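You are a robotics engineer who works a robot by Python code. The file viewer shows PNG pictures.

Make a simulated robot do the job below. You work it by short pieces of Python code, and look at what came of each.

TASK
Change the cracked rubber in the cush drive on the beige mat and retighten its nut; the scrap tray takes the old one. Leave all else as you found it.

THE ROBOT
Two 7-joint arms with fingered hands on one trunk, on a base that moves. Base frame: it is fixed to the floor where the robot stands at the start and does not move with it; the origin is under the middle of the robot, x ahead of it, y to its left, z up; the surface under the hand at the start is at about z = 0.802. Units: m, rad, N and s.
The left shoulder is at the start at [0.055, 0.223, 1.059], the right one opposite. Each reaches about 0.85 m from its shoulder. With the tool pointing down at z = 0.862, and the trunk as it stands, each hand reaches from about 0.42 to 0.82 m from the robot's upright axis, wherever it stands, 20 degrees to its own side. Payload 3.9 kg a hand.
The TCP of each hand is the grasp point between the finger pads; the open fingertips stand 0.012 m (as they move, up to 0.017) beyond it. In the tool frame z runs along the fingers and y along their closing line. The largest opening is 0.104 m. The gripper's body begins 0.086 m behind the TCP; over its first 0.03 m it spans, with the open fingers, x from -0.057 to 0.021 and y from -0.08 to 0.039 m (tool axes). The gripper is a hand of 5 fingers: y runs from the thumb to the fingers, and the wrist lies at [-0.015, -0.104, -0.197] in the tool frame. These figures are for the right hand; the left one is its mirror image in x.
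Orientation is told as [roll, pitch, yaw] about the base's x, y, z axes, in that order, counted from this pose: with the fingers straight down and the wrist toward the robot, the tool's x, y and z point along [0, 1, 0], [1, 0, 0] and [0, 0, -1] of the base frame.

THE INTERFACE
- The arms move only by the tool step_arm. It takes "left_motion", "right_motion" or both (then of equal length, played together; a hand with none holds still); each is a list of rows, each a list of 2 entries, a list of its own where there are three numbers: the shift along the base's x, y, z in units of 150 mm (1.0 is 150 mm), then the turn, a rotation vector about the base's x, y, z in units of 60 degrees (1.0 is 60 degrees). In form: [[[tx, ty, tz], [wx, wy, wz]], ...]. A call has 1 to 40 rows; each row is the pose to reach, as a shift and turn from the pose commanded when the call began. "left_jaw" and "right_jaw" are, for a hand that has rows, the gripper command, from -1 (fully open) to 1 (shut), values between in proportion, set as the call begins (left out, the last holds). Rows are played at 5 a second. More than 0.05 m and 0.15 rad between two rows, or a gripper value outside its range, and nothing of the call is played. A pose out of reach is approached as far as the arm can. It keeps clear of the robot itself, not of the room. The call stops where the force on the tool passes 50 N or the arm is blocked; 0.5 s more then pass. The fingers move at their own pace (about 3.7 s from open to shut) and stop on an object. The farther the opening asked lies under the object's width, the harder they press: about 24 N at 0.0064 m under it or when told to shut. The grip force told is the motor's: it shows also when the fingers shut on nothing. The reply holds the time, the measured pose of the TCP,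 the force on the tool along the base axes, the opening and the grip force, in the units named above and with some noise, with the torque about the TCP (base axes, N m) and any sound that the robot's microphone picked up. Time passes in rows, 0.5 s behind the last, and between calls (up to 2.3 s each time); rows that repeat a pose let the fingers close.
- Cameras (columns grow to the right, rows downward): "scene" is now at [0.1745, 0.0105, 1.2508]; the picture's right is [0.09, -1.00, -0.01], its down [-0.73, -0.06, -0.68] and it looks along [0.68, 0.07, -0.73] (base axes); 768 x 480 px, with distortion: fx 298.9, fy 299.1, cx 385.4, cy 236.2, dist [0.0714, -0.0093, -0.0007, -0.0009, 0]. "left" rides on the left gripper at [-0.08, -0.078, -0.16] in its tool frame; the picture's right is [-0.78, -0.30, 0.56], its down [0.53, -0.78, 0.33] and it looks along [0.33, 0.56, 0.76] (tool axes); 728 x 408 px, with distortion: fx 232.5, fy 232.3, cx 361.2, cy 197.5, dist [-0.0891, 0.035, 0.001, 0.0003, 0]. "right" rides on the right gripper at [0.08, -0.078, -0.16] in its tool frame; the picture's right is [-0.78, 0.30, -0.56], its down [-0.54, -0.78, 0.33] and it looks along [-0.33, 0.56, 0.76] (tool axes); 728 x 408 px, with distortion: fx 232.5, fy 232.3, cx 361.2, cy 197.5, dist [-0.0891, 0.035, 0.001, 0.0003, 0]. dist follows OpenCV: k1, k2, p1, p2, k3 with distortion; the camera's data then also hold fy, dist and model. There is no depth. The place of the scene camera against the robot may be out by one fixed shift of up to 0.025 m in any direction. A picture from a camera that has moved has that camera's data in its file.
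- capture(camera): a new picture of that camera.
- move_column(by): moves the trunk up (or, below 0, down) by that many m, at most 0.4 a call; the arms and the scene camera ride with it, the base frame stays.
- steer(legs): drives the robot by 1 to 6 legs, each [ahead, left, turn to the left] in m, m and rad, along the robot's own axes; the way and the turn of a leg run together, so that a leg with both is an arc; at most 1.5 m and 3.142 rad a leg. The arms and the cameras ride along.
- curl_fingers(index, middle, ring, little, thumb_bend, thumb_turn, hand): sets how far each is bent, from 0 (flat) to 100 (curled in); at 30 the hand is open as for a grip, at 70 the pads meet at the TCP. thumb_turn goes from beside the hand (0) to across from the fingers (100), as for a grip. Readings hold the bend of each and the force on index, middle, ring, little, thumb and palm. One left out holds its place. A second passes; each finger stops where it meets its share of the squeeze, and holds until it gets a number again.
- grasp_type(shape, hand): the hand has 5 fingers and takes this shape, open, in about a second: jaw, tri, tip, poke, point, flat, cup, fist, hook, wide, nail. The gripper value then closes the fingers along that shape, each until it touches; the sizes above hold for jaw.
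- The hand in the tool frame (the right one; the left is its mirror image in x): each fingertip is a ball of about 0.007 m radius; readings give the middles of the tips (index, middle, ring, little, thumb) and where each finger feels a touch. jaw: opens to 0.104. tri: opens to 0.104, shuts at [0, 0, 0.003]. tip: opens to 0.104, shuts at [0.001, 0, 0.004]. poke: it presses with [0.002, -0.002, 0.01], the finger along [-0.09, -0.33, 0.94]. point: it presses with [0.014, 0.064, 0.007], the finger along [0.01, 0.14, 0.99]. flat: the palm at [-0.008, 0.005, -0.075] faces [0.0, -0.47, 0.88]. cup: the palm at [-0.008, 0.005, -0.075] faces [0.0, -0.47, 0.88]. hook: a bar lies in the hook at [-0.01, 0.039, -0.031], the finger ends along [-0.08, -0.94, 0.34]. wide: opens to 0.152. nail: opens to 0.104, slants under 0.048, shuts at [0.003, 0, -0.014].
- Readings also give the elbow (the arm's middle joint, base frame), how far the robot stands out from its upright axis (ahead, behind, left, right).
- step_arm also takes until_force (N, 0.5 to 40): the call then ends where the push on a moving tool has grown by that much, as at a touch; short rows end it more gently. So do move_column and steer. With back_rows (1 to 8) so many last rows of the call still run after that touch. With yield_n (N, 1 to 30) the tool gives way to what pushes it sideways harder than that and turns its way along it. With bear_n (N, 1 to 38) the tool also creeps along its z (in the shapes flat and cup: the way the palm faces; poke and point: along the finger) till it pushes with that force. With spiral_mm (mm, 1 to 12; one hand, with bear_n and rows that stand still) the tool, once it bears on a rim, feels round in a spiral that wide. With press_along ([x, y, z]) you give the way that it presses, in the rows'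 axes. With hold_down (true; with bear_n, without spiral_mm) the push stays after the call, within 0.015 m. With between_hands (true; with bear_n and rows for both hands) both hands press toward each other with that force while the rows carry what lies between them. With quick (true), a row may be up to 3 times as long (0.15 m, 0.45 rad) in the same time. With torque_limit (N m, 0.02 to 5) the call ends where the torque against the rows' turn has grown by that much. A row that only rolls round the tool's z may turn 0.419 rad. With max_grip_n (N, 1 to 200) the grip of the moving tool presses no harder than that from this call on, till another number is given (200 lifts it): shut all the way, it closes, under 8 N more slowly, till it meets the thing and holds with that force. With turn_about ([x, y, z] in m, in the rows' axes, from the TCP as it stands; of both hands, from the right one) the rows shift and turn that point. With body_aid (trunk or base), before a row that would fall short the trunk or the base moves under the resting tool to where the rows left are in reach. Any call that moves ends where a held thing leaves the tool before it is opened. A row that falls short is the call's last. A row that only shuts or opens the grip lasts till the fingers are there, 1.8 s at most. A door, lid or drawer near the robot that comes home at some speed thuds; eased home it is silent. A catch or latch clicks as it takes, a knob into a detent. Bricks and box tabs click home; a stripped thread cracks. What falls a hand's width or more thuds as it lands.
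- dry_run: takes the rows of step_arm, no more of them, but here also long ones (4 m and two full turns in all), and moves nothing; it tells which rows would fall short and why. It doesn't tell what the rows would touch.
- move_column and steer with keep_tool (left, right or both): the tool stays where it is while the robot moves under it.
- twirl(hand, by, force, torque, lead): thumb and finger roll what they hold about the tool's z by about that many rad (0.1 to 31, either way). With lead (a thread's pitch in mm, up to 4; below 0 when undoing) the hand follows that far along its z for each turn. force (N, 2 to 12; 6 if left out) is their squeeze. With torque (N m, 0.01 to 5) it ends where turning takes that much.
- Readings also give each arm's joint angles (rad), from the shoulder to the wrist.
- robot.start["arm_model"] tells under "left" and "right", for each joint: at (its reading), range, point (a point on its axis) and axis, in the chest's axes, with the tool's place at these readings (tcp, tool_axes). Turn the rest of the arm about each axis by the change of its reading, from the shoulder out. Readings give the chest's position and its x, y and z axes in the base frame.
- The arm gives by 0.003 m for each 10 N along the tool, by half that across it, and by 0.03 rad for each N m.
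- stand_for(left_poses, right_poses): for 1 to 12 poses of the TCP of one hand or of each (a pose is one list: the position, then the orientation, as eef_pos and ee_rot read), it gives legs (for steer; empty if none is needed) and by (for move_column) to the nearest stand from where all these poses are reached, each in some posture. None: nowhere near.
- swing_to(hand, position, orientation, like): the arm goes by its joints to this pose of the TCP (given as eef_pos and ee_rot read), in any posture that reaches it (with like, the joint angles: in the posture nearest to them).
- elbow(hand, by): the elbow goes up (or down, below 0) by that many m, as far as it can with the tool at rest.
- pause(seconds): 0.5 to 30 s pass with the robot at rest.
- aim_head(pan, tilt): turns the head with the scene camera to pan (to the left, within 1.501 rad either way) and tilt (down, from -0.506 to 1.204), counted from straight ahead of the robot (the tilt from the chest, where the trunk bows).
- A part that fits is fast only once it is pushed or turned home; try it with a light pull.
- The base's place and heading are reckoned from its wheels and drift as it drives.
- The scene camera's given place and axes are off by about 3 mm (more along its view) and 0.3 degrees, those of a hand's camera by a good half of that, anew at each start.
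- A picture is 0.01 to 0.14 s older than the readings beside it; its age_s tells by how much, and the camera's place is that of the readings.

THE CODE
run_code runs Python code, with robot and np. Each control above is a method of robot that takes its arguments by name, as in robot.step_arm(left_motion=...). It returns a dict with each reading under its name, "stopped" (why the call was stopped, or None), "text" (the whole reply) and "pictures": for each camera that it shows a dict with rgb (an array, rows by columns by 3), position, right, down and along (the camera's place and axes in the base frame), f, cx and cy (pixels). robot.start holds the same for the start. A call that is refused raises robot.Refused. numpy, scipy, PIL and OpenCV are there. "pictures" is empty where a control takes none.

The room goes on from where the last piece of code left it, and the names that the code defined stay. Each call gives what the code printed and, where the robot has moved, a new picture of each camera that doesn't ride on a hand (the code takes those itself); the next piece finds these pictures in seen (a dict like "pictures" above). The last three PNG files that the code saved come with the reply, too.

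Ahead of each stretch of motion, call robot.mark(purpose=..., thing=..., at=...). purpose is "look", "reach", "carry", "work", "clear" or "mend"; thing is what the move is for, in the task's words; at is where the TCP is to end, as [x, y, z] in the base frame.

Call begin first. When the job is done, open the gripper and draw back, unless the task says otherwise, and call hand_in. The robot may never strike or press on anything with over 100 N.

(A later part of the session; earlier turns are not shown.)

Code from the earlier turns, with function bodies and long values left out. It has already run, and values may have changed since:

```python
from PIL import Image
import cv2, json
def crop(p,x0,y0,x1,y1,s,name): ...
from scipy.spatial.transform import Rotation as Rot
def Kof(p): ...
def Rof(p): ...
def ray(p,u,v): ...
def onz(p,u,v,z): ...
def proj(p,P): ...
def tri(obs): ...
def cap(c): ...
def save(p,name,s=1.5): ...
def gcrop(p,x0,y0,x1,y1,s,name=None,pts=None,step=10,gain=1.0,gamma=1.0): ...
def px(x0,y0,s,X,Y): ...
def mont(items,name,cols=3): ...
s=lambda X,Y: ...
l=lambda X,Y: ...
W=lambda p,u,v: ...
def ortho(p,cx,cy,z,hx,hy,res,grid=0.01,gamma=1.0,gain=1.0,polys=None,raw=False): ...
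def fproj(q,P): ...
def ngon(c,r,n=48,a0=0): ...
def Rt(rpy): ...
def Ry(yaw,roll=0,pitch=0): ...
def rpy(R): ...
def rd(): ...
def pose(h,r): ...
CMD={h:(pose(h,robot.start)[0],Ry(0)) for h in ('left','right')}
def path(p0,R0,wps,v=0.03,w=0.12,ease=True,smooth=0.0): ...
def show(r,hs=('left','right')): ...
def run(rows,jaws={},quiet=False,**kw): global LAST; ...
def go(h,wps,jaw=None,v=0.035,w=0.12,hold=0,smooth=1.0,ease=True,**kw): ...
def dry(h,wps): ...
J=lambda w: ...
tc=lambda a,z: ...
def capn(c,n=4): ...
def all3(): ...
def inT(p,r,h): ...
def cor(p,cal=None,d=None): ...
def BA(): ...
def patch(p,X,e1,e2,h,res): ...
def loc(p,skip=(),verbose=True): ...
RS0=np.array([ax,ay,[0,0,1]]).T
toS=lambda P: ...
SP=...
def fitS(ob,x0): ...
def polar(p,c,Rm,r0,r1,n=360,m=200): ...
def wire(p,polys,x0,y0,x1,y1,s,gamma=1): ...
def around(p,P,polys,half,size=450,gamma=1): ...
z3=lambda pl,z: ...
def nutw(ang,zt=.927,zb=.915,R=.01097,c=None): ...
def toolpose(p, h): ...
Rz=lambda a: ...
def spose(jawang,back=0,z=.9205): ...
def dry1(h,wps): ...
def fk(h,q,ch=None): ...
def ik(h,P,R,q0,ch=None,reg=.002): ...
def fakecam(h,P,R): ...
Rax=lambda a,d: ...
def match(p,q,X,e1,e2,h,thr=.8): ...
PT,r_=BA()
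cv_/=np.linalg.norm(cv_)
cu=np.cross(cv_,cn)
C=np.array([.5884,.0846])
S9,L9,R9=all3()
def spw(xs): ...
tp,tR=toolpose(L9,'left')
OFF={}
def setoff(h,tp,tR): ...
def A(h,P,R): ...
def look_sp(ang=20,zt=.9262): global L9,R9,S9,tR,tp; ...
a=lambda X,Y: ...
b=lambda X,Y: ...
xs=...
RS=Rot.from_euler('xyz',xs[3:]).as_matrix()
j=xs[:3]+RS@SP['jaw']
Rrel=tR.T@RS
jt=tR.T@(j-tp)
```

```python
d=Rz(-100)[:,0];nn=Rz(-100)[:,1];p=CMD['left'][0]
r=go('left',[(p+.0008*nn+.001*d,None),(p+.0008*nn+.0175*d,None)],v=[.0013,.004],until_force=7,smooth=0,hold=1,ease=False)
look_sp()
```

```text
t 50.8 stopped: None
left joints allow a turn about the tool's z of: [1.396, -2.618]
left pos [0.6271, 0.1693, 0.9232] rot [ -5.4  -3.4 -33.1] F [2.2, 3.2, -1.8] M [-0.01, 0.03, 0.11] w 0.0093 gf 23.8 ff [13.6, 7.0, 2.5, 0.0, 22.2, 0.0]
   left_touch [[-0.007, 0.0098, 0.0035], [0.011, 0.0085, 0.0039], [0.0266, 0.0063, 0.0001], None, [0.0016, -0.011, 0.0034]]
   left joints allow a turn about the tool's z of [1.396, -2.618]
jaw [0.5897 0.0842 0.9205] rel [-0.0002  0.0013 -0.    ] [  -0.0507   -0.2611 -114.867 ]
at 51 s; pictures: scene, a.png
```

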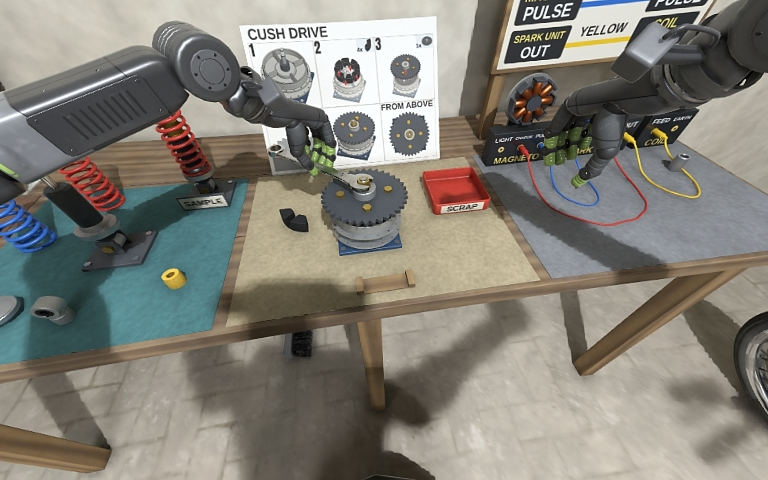

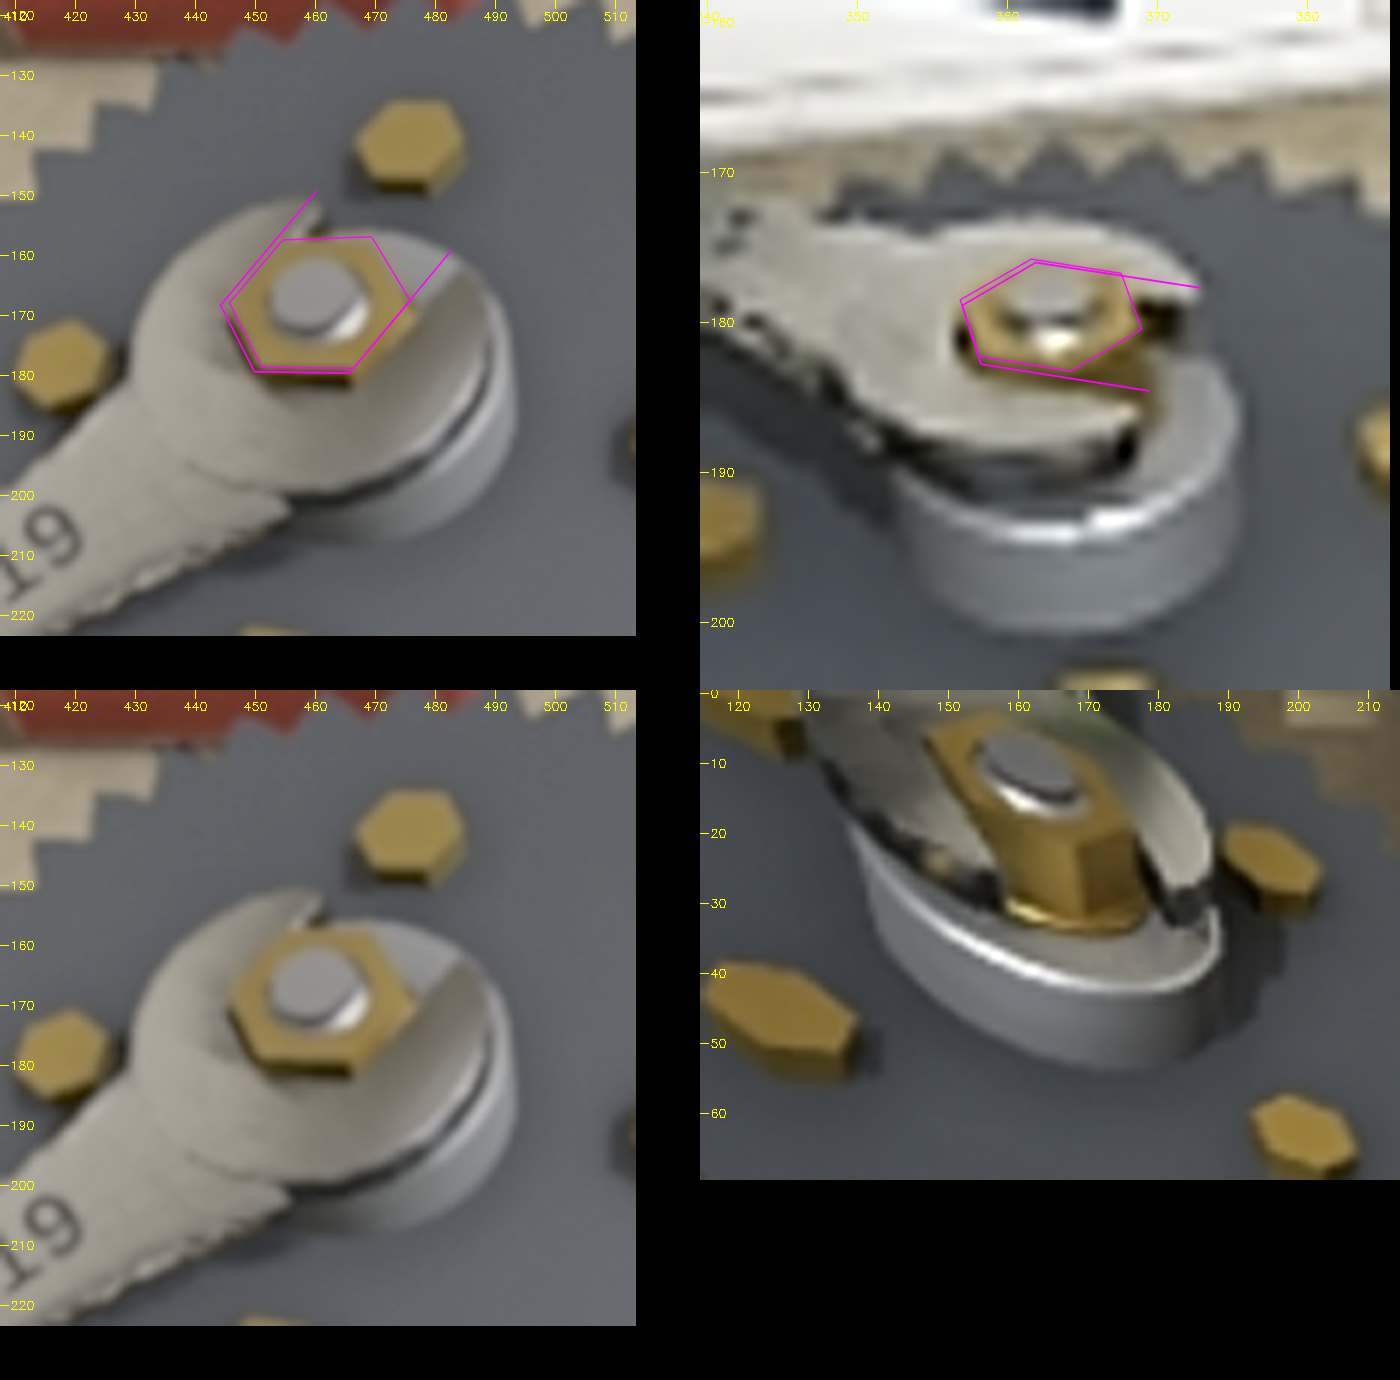

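```python
def tq(r,h='left'):
    F=np.array(r.get(h+'_mean force',r[h+'_force']));a=np.array(r[h+'_eef_pos'])-[*C,0];a[2]=0
    return round(float(np.cross(a,F)[2]+r[h+'_moment'][2]),2),'radial',round(float(F@a/np.linalg.norm(a)),1),'Fz',F[2]
PIV=np.array([*C,.92])+(CMD['left'][0]-tp)*[1,1,0];print(PIV)
def turn(deg,n,hold=0,**kw):
    rows=[[[0,0,0],[0,0,deg/60*(i+1)/n]] for i in range(n)];rows+=[rows[-1]]*hold
    a=PIV-CMD['left'][0];a[2]=0
    r=run({'left':rows},turn_about=list(map(float,a)),quiet=True,**kw)
    print(r['time_s'],r['stopped'],'yaw',round(np.degrees(r['left_ee_rot'][2]),1),'tq',tq(r),'w',r['left_width'],r['left_finger forces'],'M',r['left_moment'],[l for l in r['text'].split('\n') if 'sound' in l or 'hear' in l])
    return r
robot.mark(purpose='work',thing='nut',at=list(map(float,spose(-40)[0])))
r=turn(8,3)
if abs(tq(r)[0])<1.2: r=turn(4,2)
look_sp()
```

```text
[0.5884 0.0817 0.92  ]
51.8 None yaw -25.6 tq (-0.06, 'radial', 2.7, 'Fz', np.float64(-2.1)) w 0.0091 [12.4, 7.3, 2.4, 0.0, 21.7, 0.0] M [0.02, -0.01, 0.02] []
52.6 None yaw -21.6 tq (-0.01, 'radial', 3.6, 'Fz', np.float64(-1.2)) w 0.0092 [12.4, 7.2, 2.6, 0.1, 22.0, 0.0] M [0.01, 0.0, 0.04] []
jaw [0.589  0.0843 0.9216] rel [0.0002 0.0007 0.0011] [   0.0622    0.1571 -103.1426]
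at 53 s; pictures: scene, a.png
```

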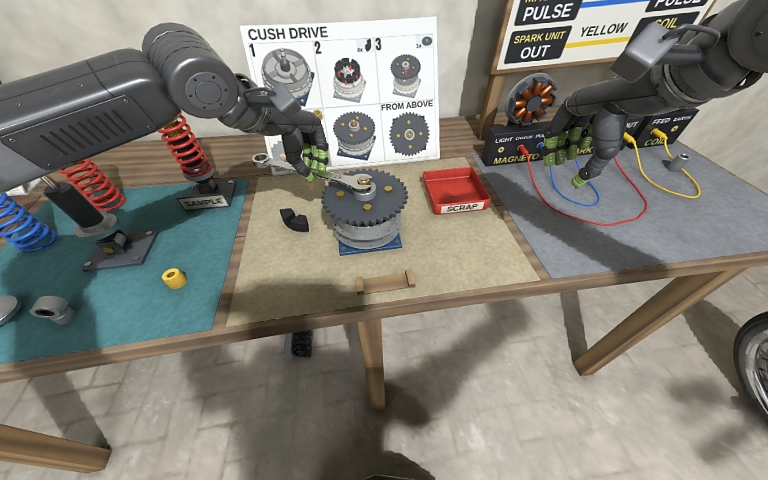

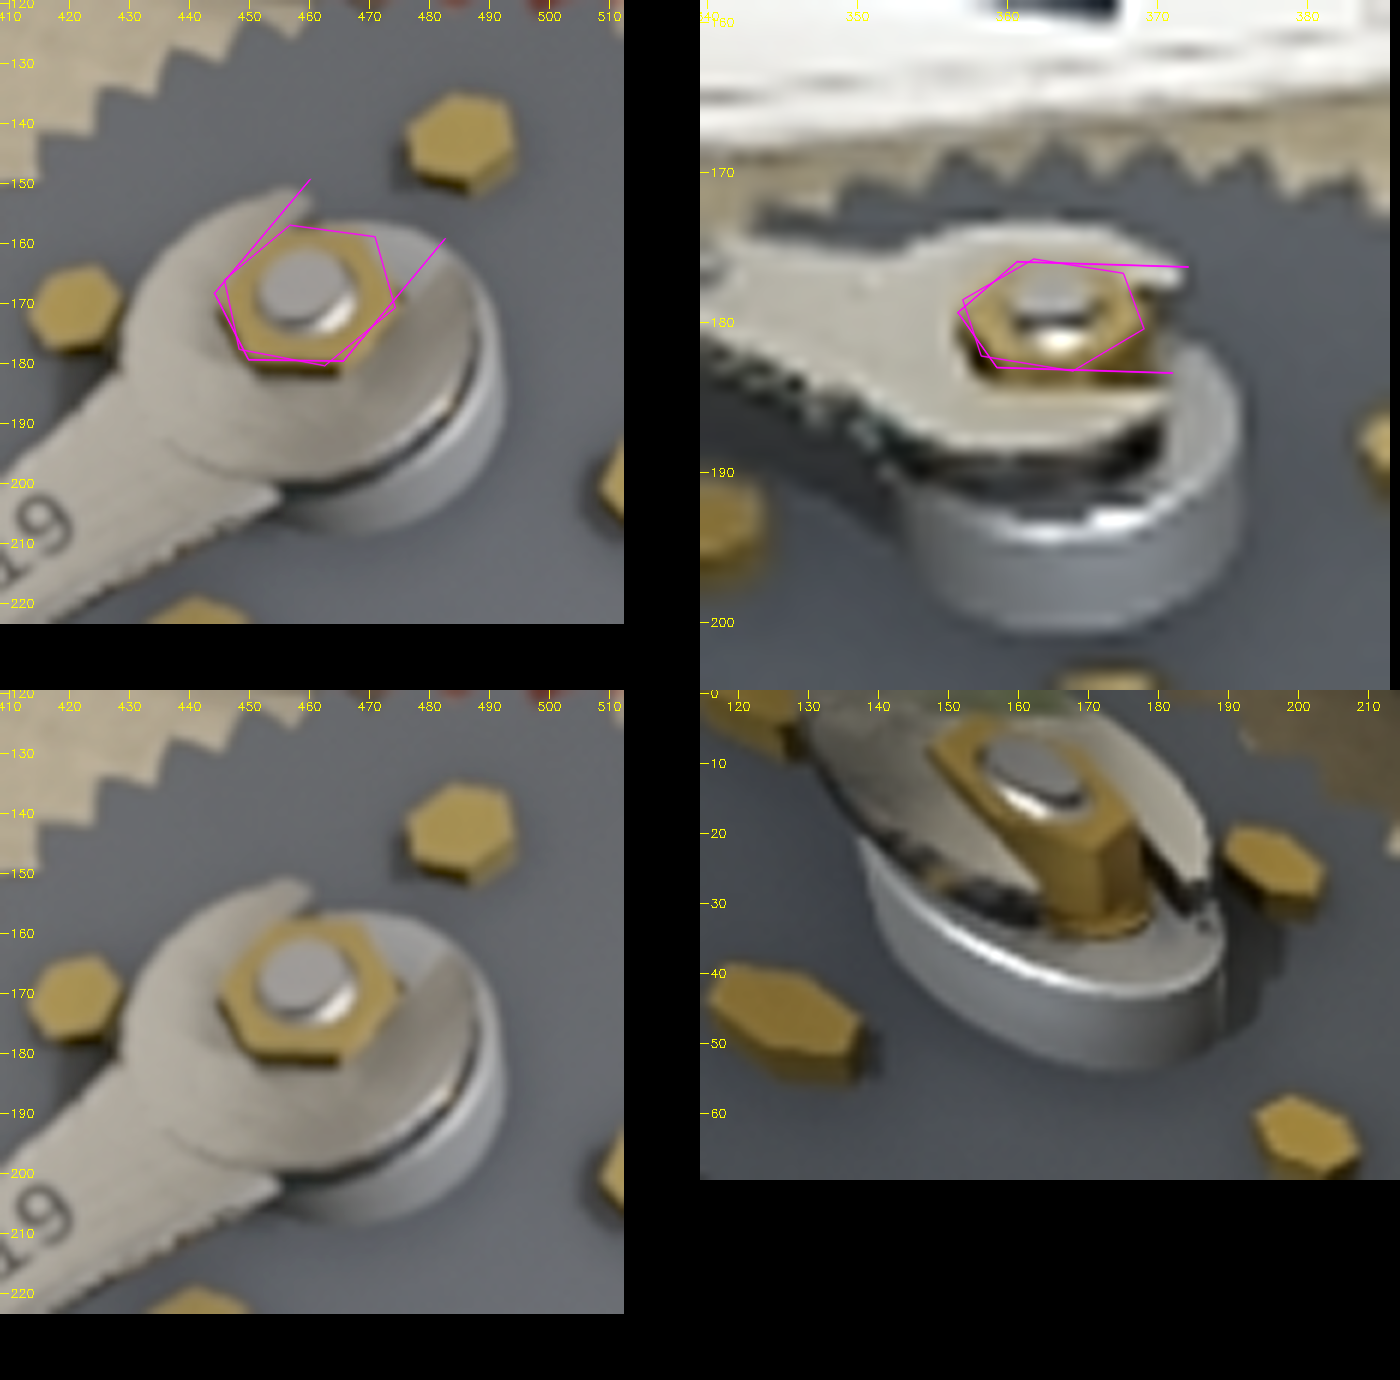

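```python
r=turn(32,7,hold=1)
look_sp(64)
```

```text
54.5 None yaw 10.6 tq (-0.09, 'radial', 2.7, 'Fz', np.float64(-2.1)) w 0.0096 [14.9, 5.9, 1.9, 0.1, 22.0, 0.0] M [0.05, -0.01, 0.06] []
jaw [0.5882 0.0847 0.9207] rel [-0.0002 -0.0002  0.0002] [  0.35    -0.2715 -71.1765]
at 54 s; pictures: scene, a.png
```

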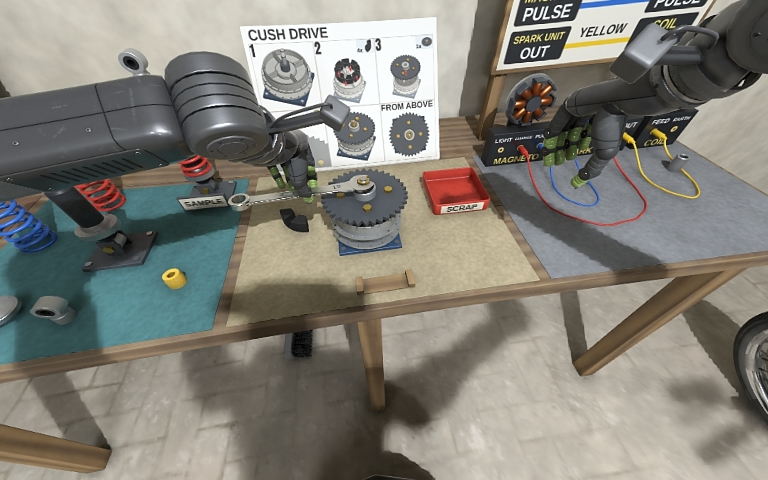

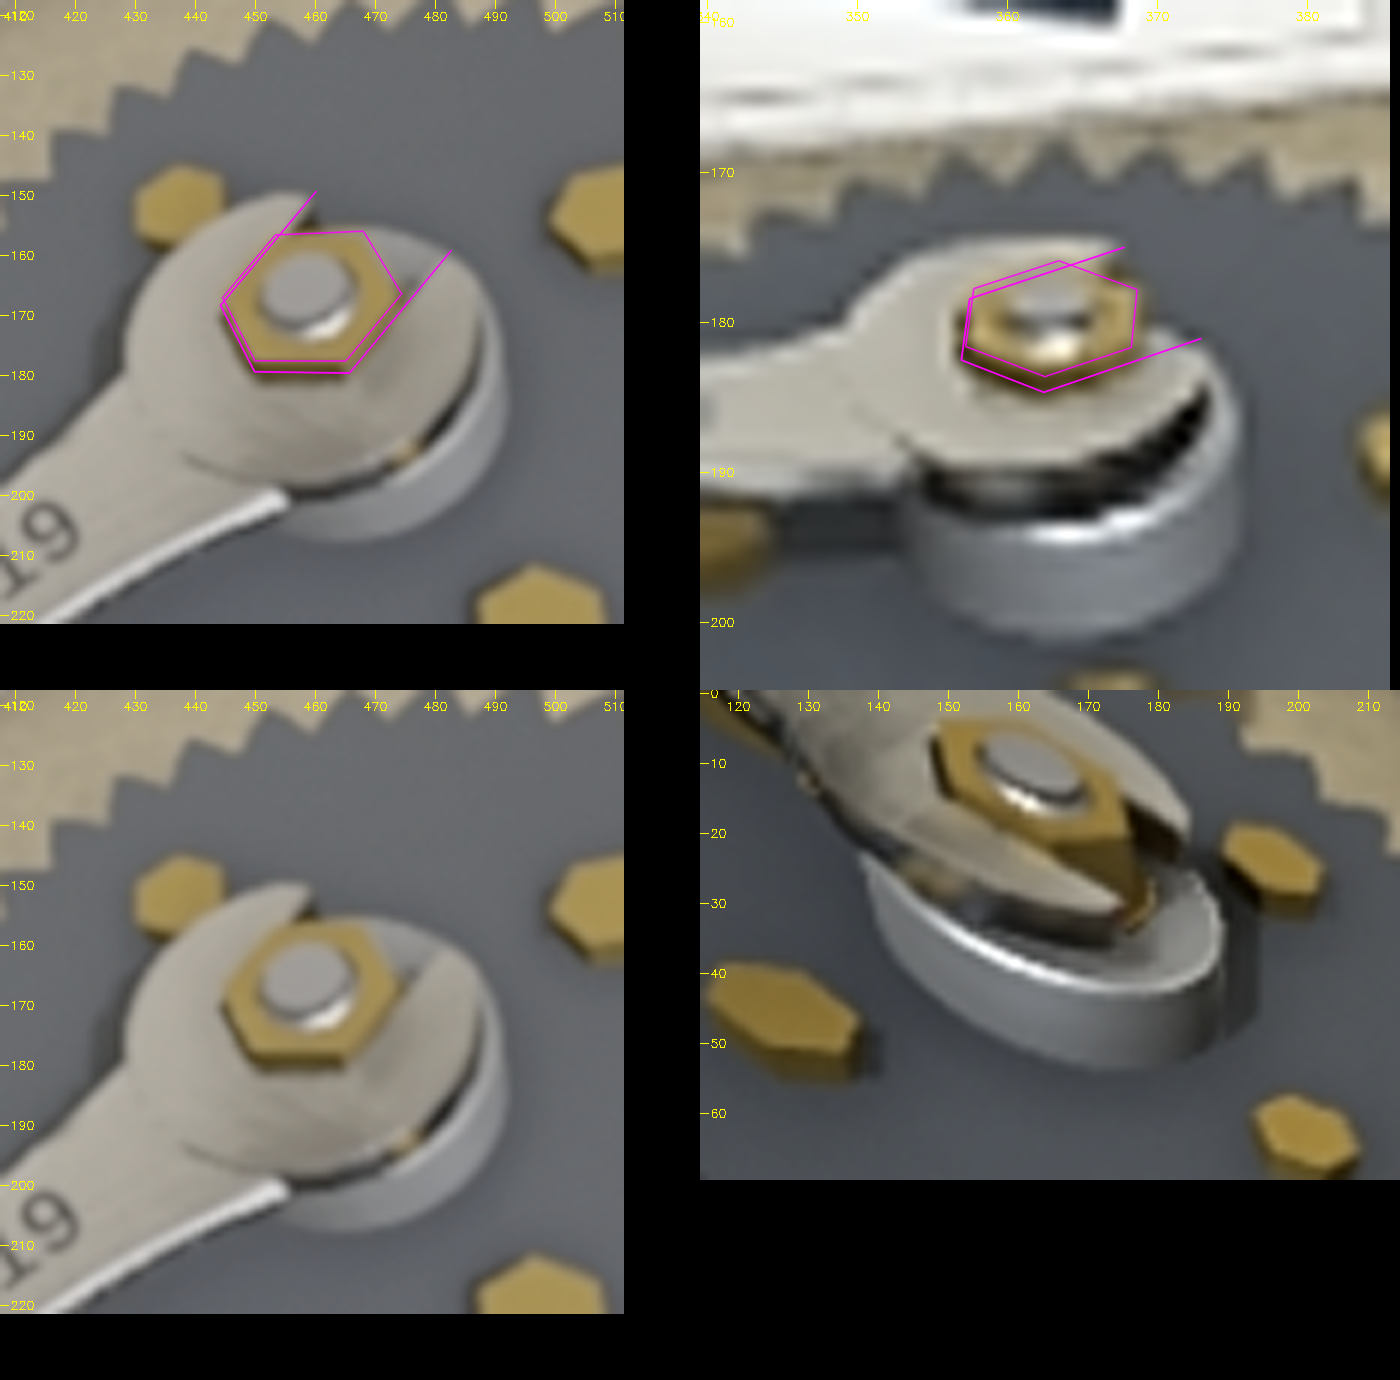

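```python
setoff('left',tp,tR)
Rb=RS0@Rrel.T;Pb=PT['ring']+RS0@SP['jaw']-Rb@jt;print(Pb,np.degrees(rpy(Rb)),OFF['left'][0])
robot.mark(purpose='carry',thing='spanner',at=list(map(float,Pb)))
p=CMD['left'][0];d=Rz(-56)[:,0]
OFF['left']=(np.array([.0005,-.001,-.002]),OFF['left'][1]);Pc,Rc=A('left',Pb,Rb)
r=go('left',[(p-.028*d,None),(p-.04*d+[-.01,0,.02],None),(Pc+[.0,.03,.125],Rc),(Pc+[-.008,-.002,.09],Rc),(Pc+[-.008,-.002,.04],None),(Pc+[0,0,.015],None),(Pc+[0,0,.007],None)],v=[.008,.015,.025,.025,.025,.015,.008],hold=2,smooth=.7)
S8,L8,R8=all3()
gcrop(L8,250,100,580,330,4,'a.png',gamma=.7);gcrop(R8,0,60,220,240,5,'b.png',gamma=.7);print(toolpose(L8,'left')[0])
```

```text
[0.4628 0.0305 0.8206] [-5.0701 -3.4522  5.1225] [ 0.0009 -0.0026  0.0008]
t 59.5 stopped: None
left joints allow a turn about the tool's z of: [1.222, -1.396]
left pos [0.4613, 0.0295, 0.8254] rot [-5.1 -3.   5.2] F [0.4, -1.0, -1.7] M [-0.01, 0.03, -0.01] w 0.0098 gf 23.8 ff [14.4, 6.5, 2.6, 0.1, 23.4, 0.0]
   left_mean force [0.03, -0.34, -1.12]
   left_touch [[-0.0059, 0.0107, 0.0037], [0.0095, 0.0084, 0.0041], [0.0263, 0.0048, -0.0001], None, [0.0015, -0.011, 0.0027]]
   left joints allow a turn about the tool's z of [1.222, -1.396]
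[0.4622 0.0306 0.8255]
at 60 s; pictures: scene, a.png, b.png
```

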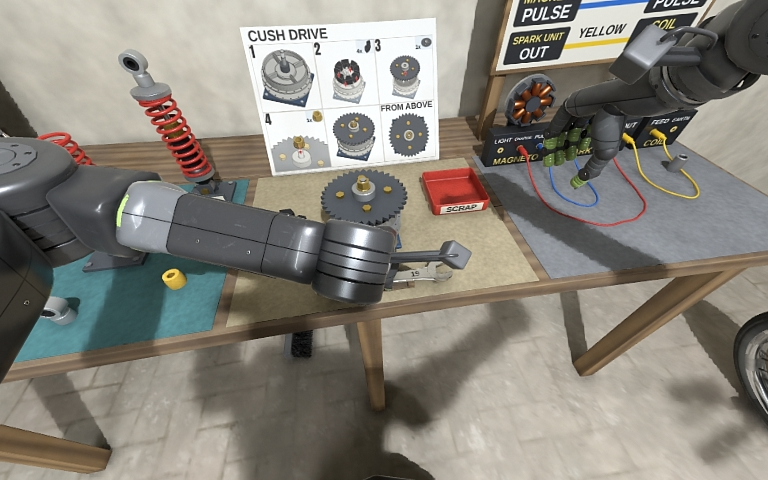

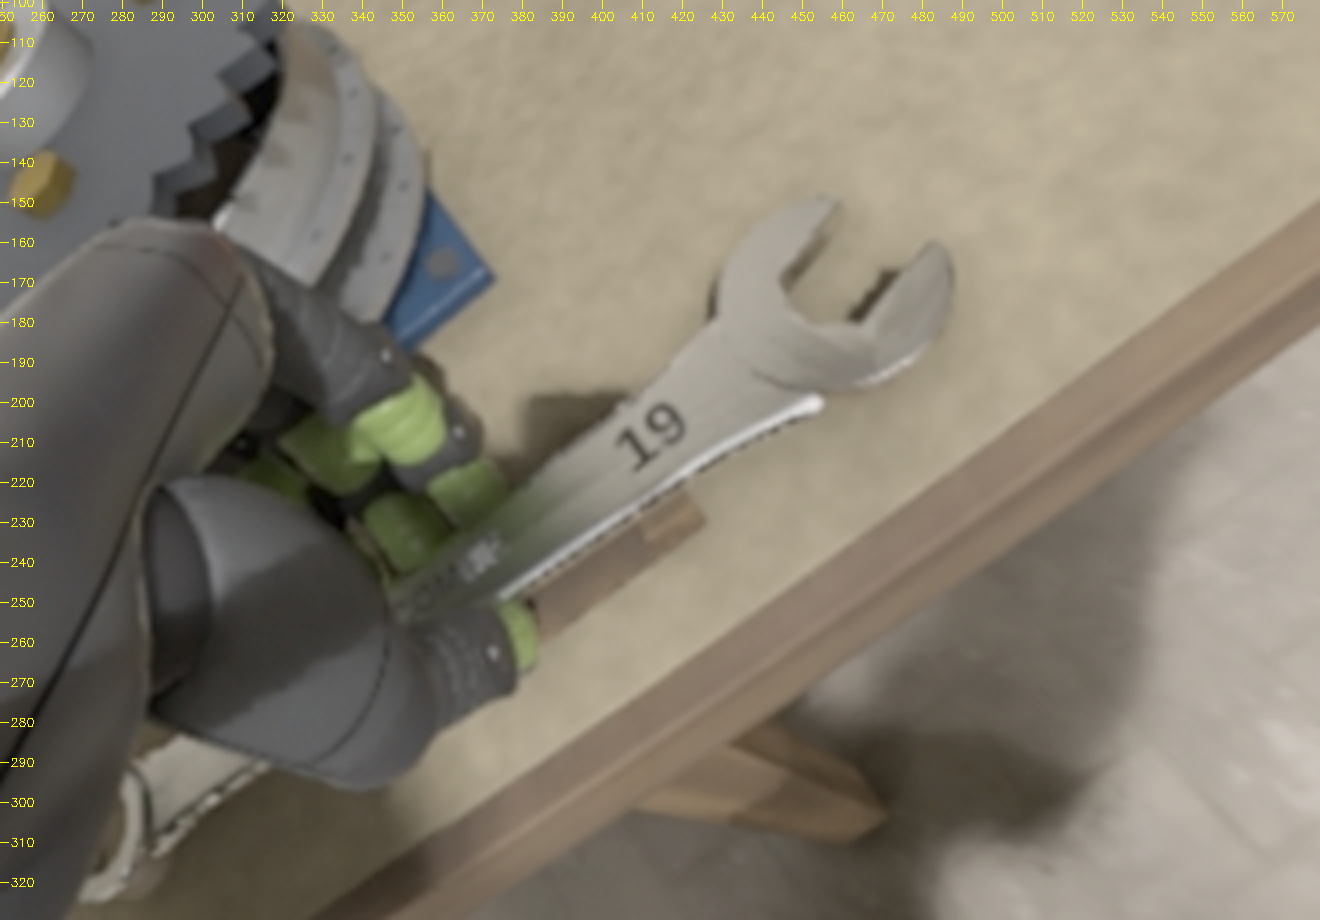

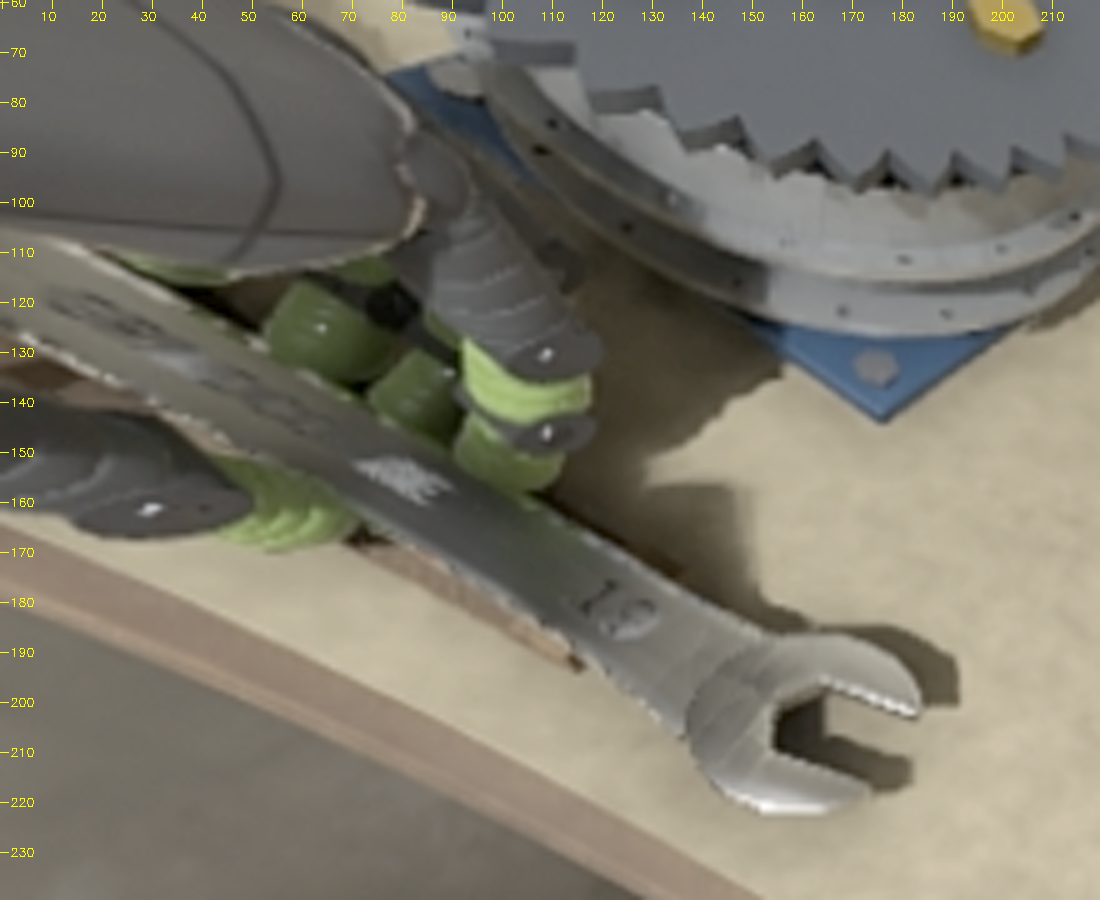

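```python
r=go('left',[(CMD['left'][0]+[0,0,-.005],None)],v=.002,until_force=3,ease=False)
r=go('left',[(CMD['left'][0],None)],jaw=J(.036),hold=1)
SPG=(pose('left',r),r)
S10,L10,R10=all3()
PKL=(np.array([.50,.29,.99]),Ry(-20))
robot.mark(purpose='clear',thing='spanner',at=list(map(float,PKL[0])))
p=CMD['left'][0]
r=go('left',[(p+[-.002,0,.015],None),(p+[-.012,-.003,.04],None),(p+[-.014,-.004,.10],None),(p+[-.01,.07,.15],Ry(0)),PKL],v=[.012,.02,.03,.035,.035])
robot.mark(purpose='reach',thing='nut',at=[*map(float,C),.925])
r=robot.grasp_type(shape='tip',hand='right')
r=go('right',[([C[0]-.005,C[1]-.02,.975],Ry(30)),([*C,.945],Ry(30))],jaw=J(.036),v=[.025,.012],hold=2)
print(r['right_fingertips'])
S11,L11,R11=all3();save(L11,'a.png',2);save(R11,'b.png',2)
```

```text
t 60.6 stopped: None
left joints allow a turn about the tool's z of: [1.222, -1.396]
left pos [0.4641, 0.0291, 0.8204] rot [-5.1 -3.   5.2] F [-0.6, 0.4, -0.3] M [0.04, -0.01, -0.01] w 0.0098 gf 24.1 ff [14.2, 6.5, 2.7, 0.0, 23.5, 0.0]
   left_touch [[-0.0057, 0.0101, 0.0041], [0.0096, 0.0072, 0.0041], [0.0266, 0.005, 0.0007], None, [0.0002, -0.0104, 0.0031]]
   left joints allow a turn about the tool's z of [1.222, -1.396]
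t 62.1 stopped: None
left joints allow a turn about the tool's z of: [1.222, -1.396]
left pos [0.4639, 0.0293, 0.8203] rot [-5.1 -3.   5.2] F [0.1, 0.0, 0.4] M [0.0, -0.02, -0.04] w 0.036 gf 0.1 ff [0.0, 0.0, 0.1, 0.0, 0.0, 0.1]
   left_mean force [0.17, -0.08, -0.1]
   left joints allow a turn about the tool's z of [1.222, -1.396]
t 66.7 stopped: None
left joints allow a turn about the tool's z of: [2.967, -2.967]
left pos [0.5004, 0.2914, 0.9907] rot [  0.2   0.2 -20.5] F [0.0, -0.2, 0.0] M [-0.03, 0.0, -0.01] w 0.0364 gf 0.0 ff [0.0, 0.0, 0.0, 0.0, 0.0, 0.1]
   left joints allow a turn about the tool's z of [2.967, -2.967]
t 72.4 stopped: None
right joints allow a turn about the tool's z of: [1.571, -0.349]
right pos [0.5884, 0.0829, 0.9447] rot [-0.3 -0.2 29.7] F [0.3, 0.4, -0.4] M [0.01, 0.02, 0.01] w 0.0334 gf 0.0 ff [0.1, 0.0, 0.0, 0.0, 0.0, 0.1]
   right_mean force [0.03, 0.1, -0.04]
   right joints allow a turn about the tool's z of [1.571, -0.349]
[[0.0003, 0.0249, 0.0047], [-0.0088, -0.0044, -0.0474], [-0.0247, -0.0072, -0.0549], [-0.0369, -0.0077, -0.0619], [-0.0004, -0.0263, 0.0029]]
at 72 s; pictures: scene, a.png, b.png
```

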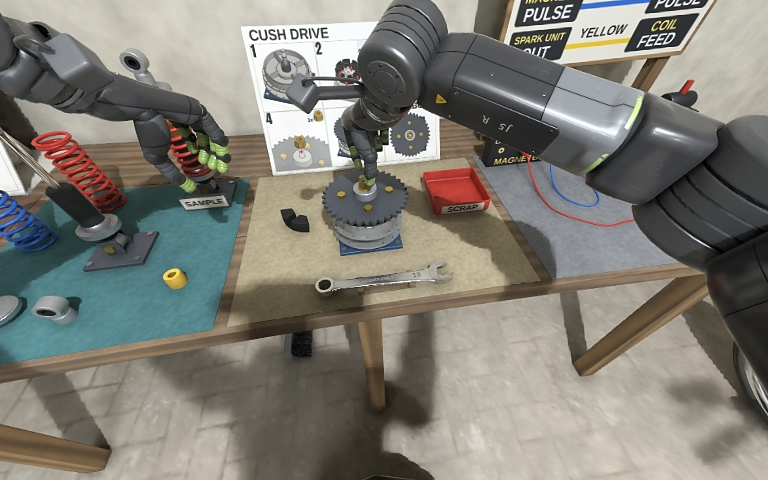

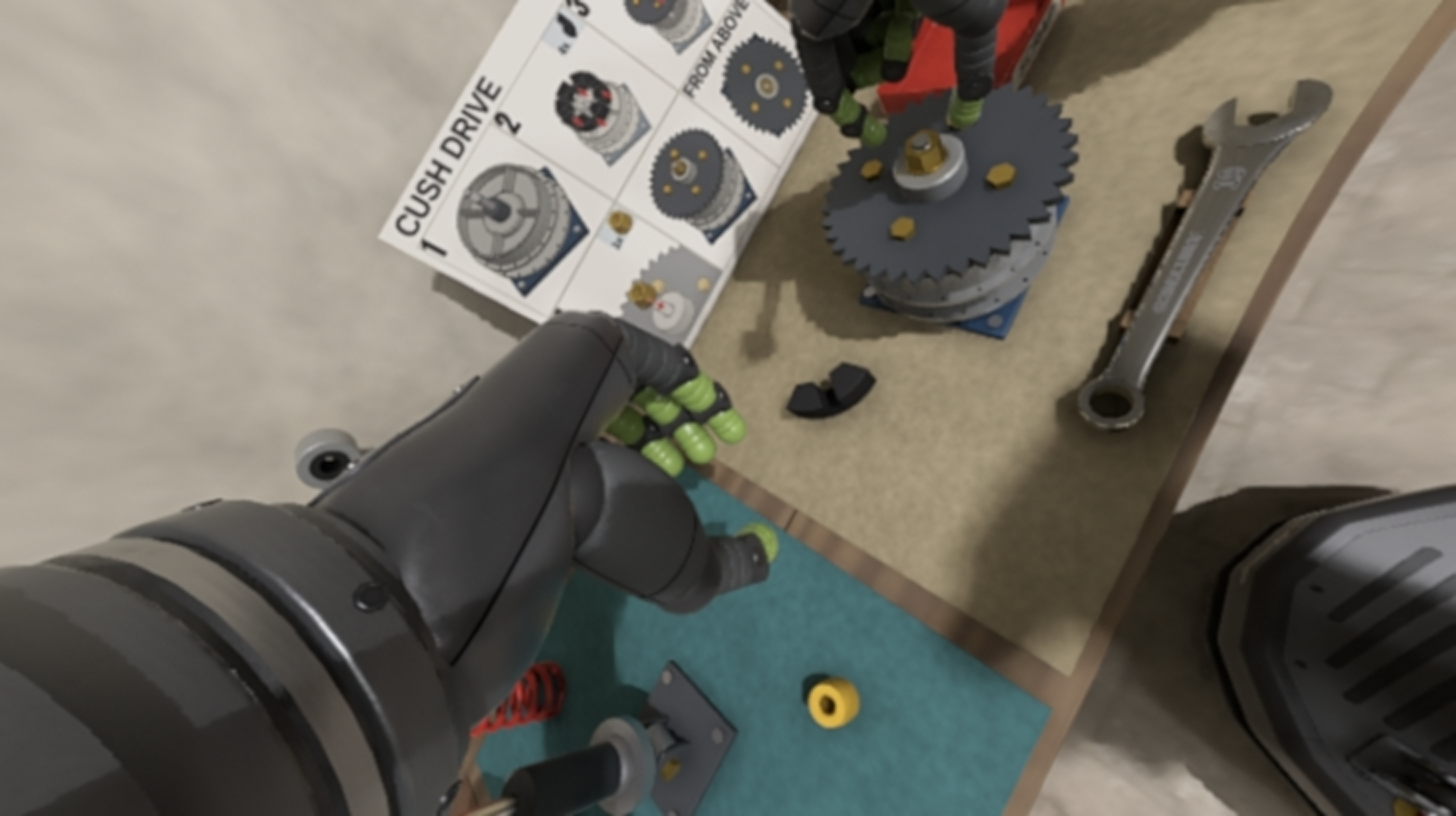

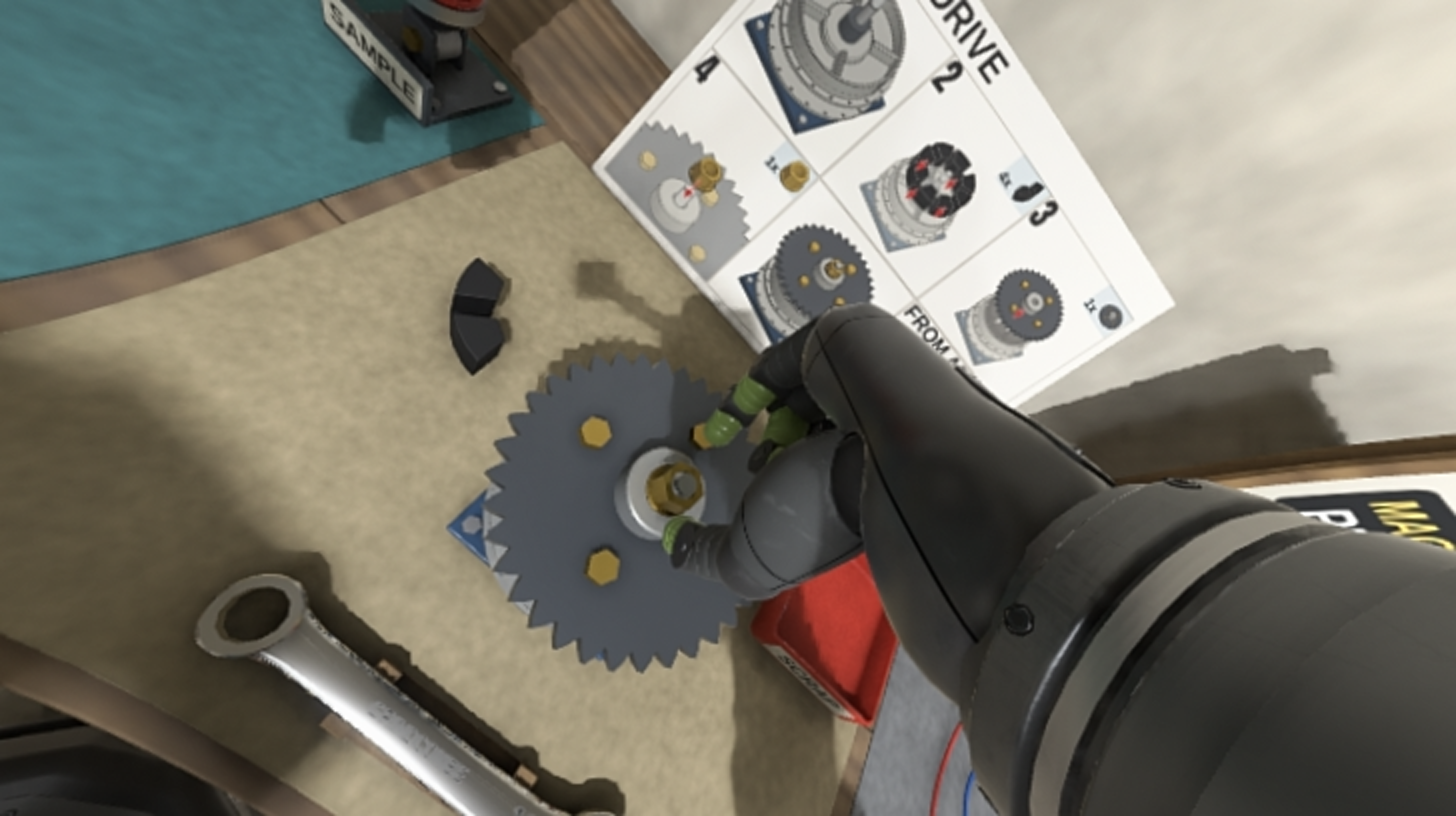

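```python
r11=r
for p in (S11,L11,R11): loc(p)
tp,tR=toolpose(R11,'right');tips=tp+np.array(r['right_fingertips'])@tR.T;print(tp,np.degrees(rpy(tR)),tips[[0,4]])
W_=nutw(63,.9264,.9137)+[z3(ngon(t,.001),t[2]) for t in tips[[0,4]]]
mont([around(p,[*C,.925],W_,.04,700,.7) for p in (L11,R11)],'a.png',2)
im=patch(R11,PT['card5']*.5+PT['card0']*.5,cv_*np.sign(-cv_[1]),-cu*np.sign(cu[2]),.1,.0002) 
X=PT['card5']*.5+PT['card0']*.5
e1=cv_*np.sign(-cv_[1]);e2=-cu*np.sign(cu[2]);A_,B_=np.meshgrid(np.arange(-.21,.21,.0003),np.arange(-.14,.14,.0003))
uv=fproj(cor(R11),X+A_.reshape(-1,1)*e1+B_.reshape(-1,1)*e2).reshape(*A_.shape,2).astype(np.float32)
Image.fromarray(cv2.remap(R11['rgb'],uv[...,0],uv[...,1],cv2.INTER_CUBIC)).save('b.png')
```

```text
scene [-0.0001 -0.      0.0002  0.0001 -0.0001 -0.0004] {'bl': 0.1, 'br': 0.1, 'bn': 0.1, 'basebolt_l': 0.1, 'basebolt_r': 0.1, 'mat_nl': 0.1, 'card2': 0.1}
left [ 0.0002 -0.0001 -0.0005  0.0003  0.0004  0.0001] {'bl': 0.2, 'bn': 0.1, 'bf': 0.2, 'basebolt_l': 0.2, 'mat_nl': 0.1, 'card0': 0.1, 'card1': 0.0, 'card2': 0.3, 'card5': 0.1}
right [-0.0012 -0.0003  0.0001 -0.0006 -0.0004  0.002 ] {'bl': 0.1, 'bn': 0.3, 'card2': 0.1, 'card3': 0.1}
[0.5901 0.0838 0.9447] [-0.2534 -0.289  29.4498] [[0.6116 0.0963 0.9401]
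 [0.5674 0.0705 0.9417]]
at 72 s; pictures: a.png, b.png
```

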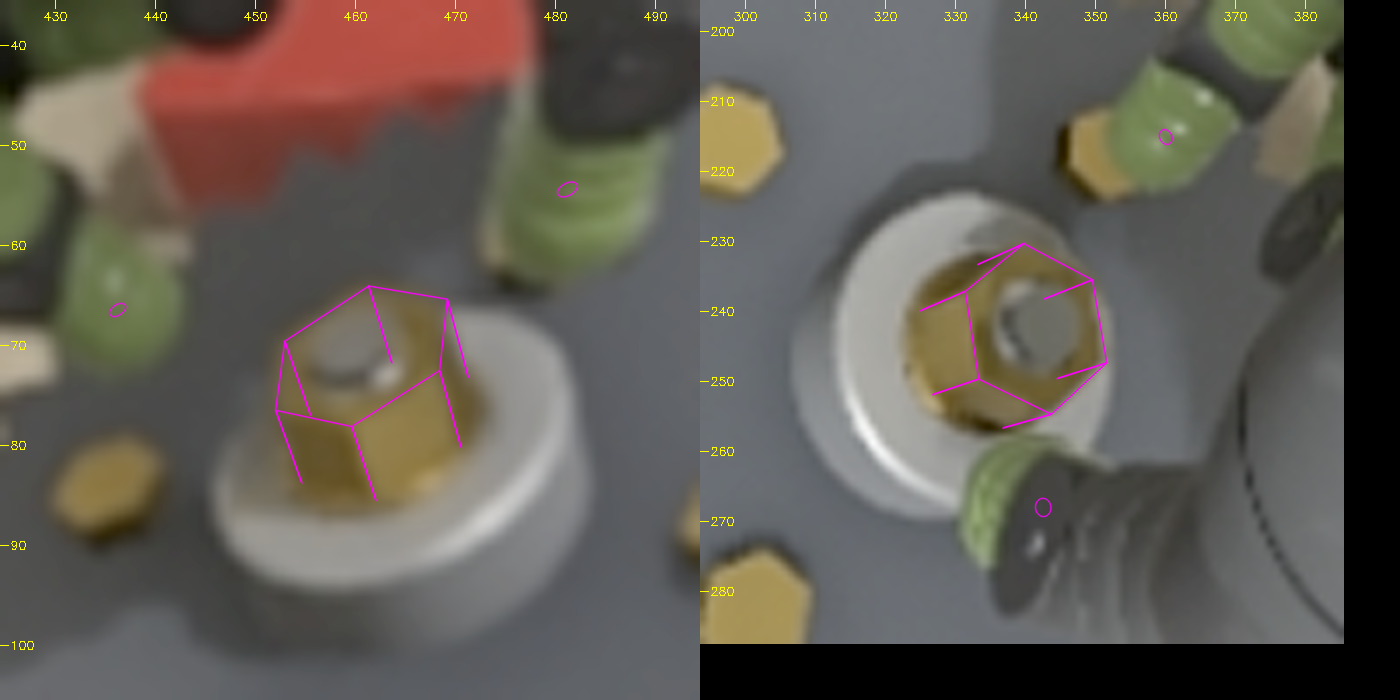

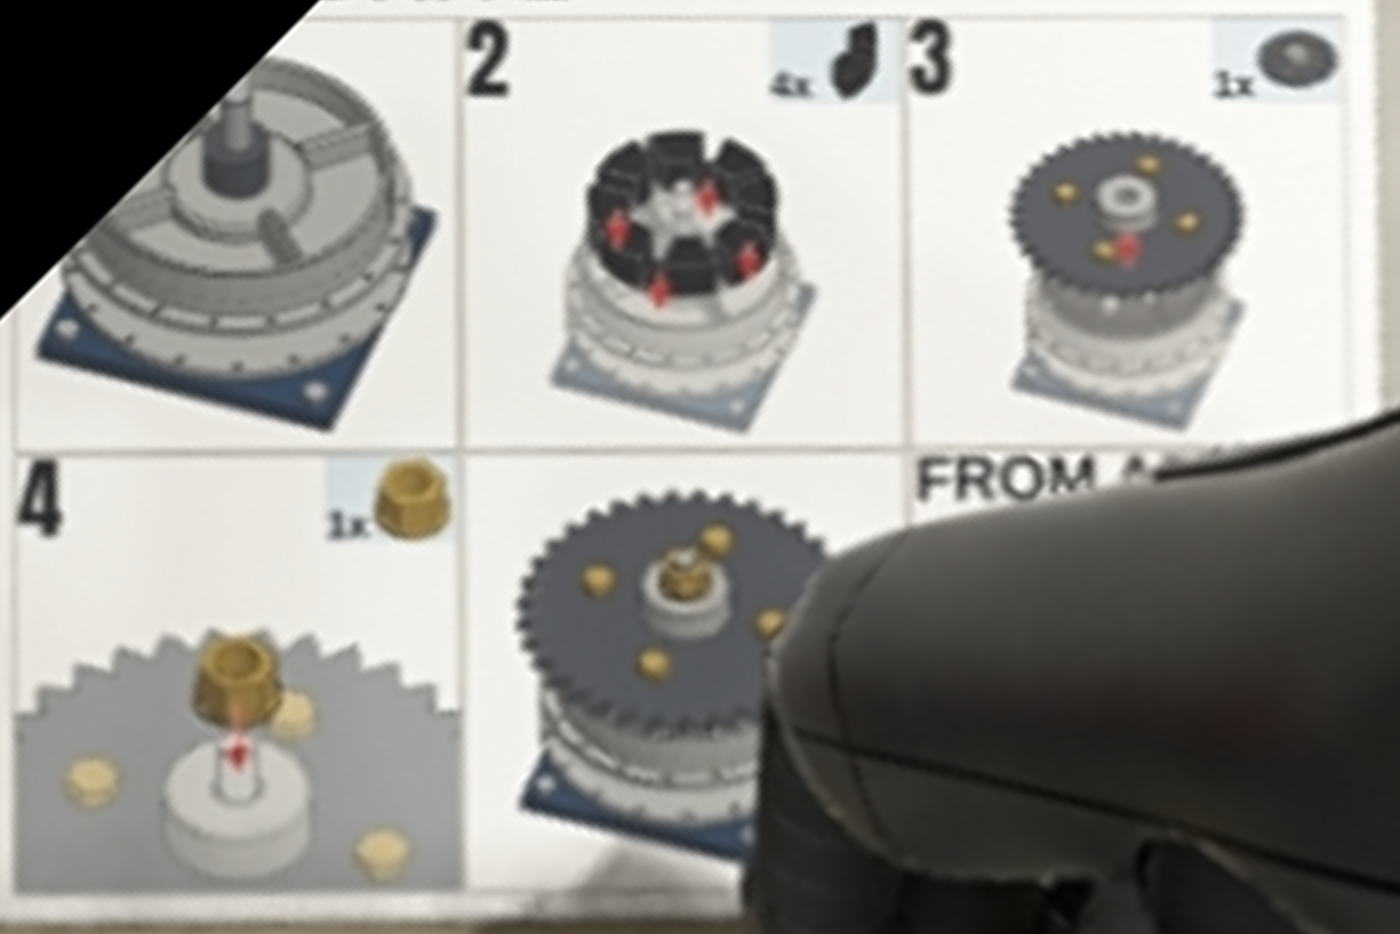

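```python
r=go('right',[(CMD['right'][0]+[-.001,.0005,-.0202],None)],jaw=J(.029),v=.006,until_force=4,hold=1)
NUT0=(CMD['right'][0].copy(),pose('right',r))
robot.mark(purpose='work',thing='nut',at=[*map(float,C),.942])
r=robot.twirl(hand='right',by=-6.28,lead=-2.0,force=6);show(r,['right']);CMD['right']=pose('right',r)
def look_nut(ang,dz):
    global S11,L11,R11,tp,tR
    S11,L11,R11=all3()
    for p in (S11,L11,R11): loc(p,verbose=False)
    tp,tR=toolpose(R11,'right');print('tool',tp,np.degrees(rpy(tR)))
    W_=nutw(ang,.9262+dz,.9135+dz)
    mont([around(p,[*C,.925+dz/2],w,.032,600,.7) for w in (W_,[]) for p in (L11,R11)],'a.png',2)
look_nut(63,.002)
```

```text
t 73.8 stopped: None
right joints allow a turn about the tool's z of: [1.571, -0.349]
right pos [0.5861, 0.0839, 0.9238] rot [-0.3 -0.2 29.7] F [-0.4, -0.1, 0.1] M [0.03, -0.06, 0.01] w 0.0288 gf 0.0 ff [0.0, 0.0, 0.0, 0.0, 0.1, 0.0]
   right joints allow a turn about the tool's z of [1.571, -0.349]
t 129.3 stopped: None
fingers rolled: -6.283 | strokes: 6
right pos [0.5885, 0.0835, 0.9272] rot [-0.6  0.  29.6] F [0.1, -0.2, 0.5] M [-0.01, -0.02, -0.03] w 0.0214 gf 0.0 ff [0.1, 0.1, 0.0, 0.0, 0.0, 0.1]
   right_mean force [-0.26, 0.3, -0.23]
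tool [0.5908 0.0842 0.926 ] [-0.6023 -0.1152 29.4229]
at 129 s; pictures: scene, a.png
```

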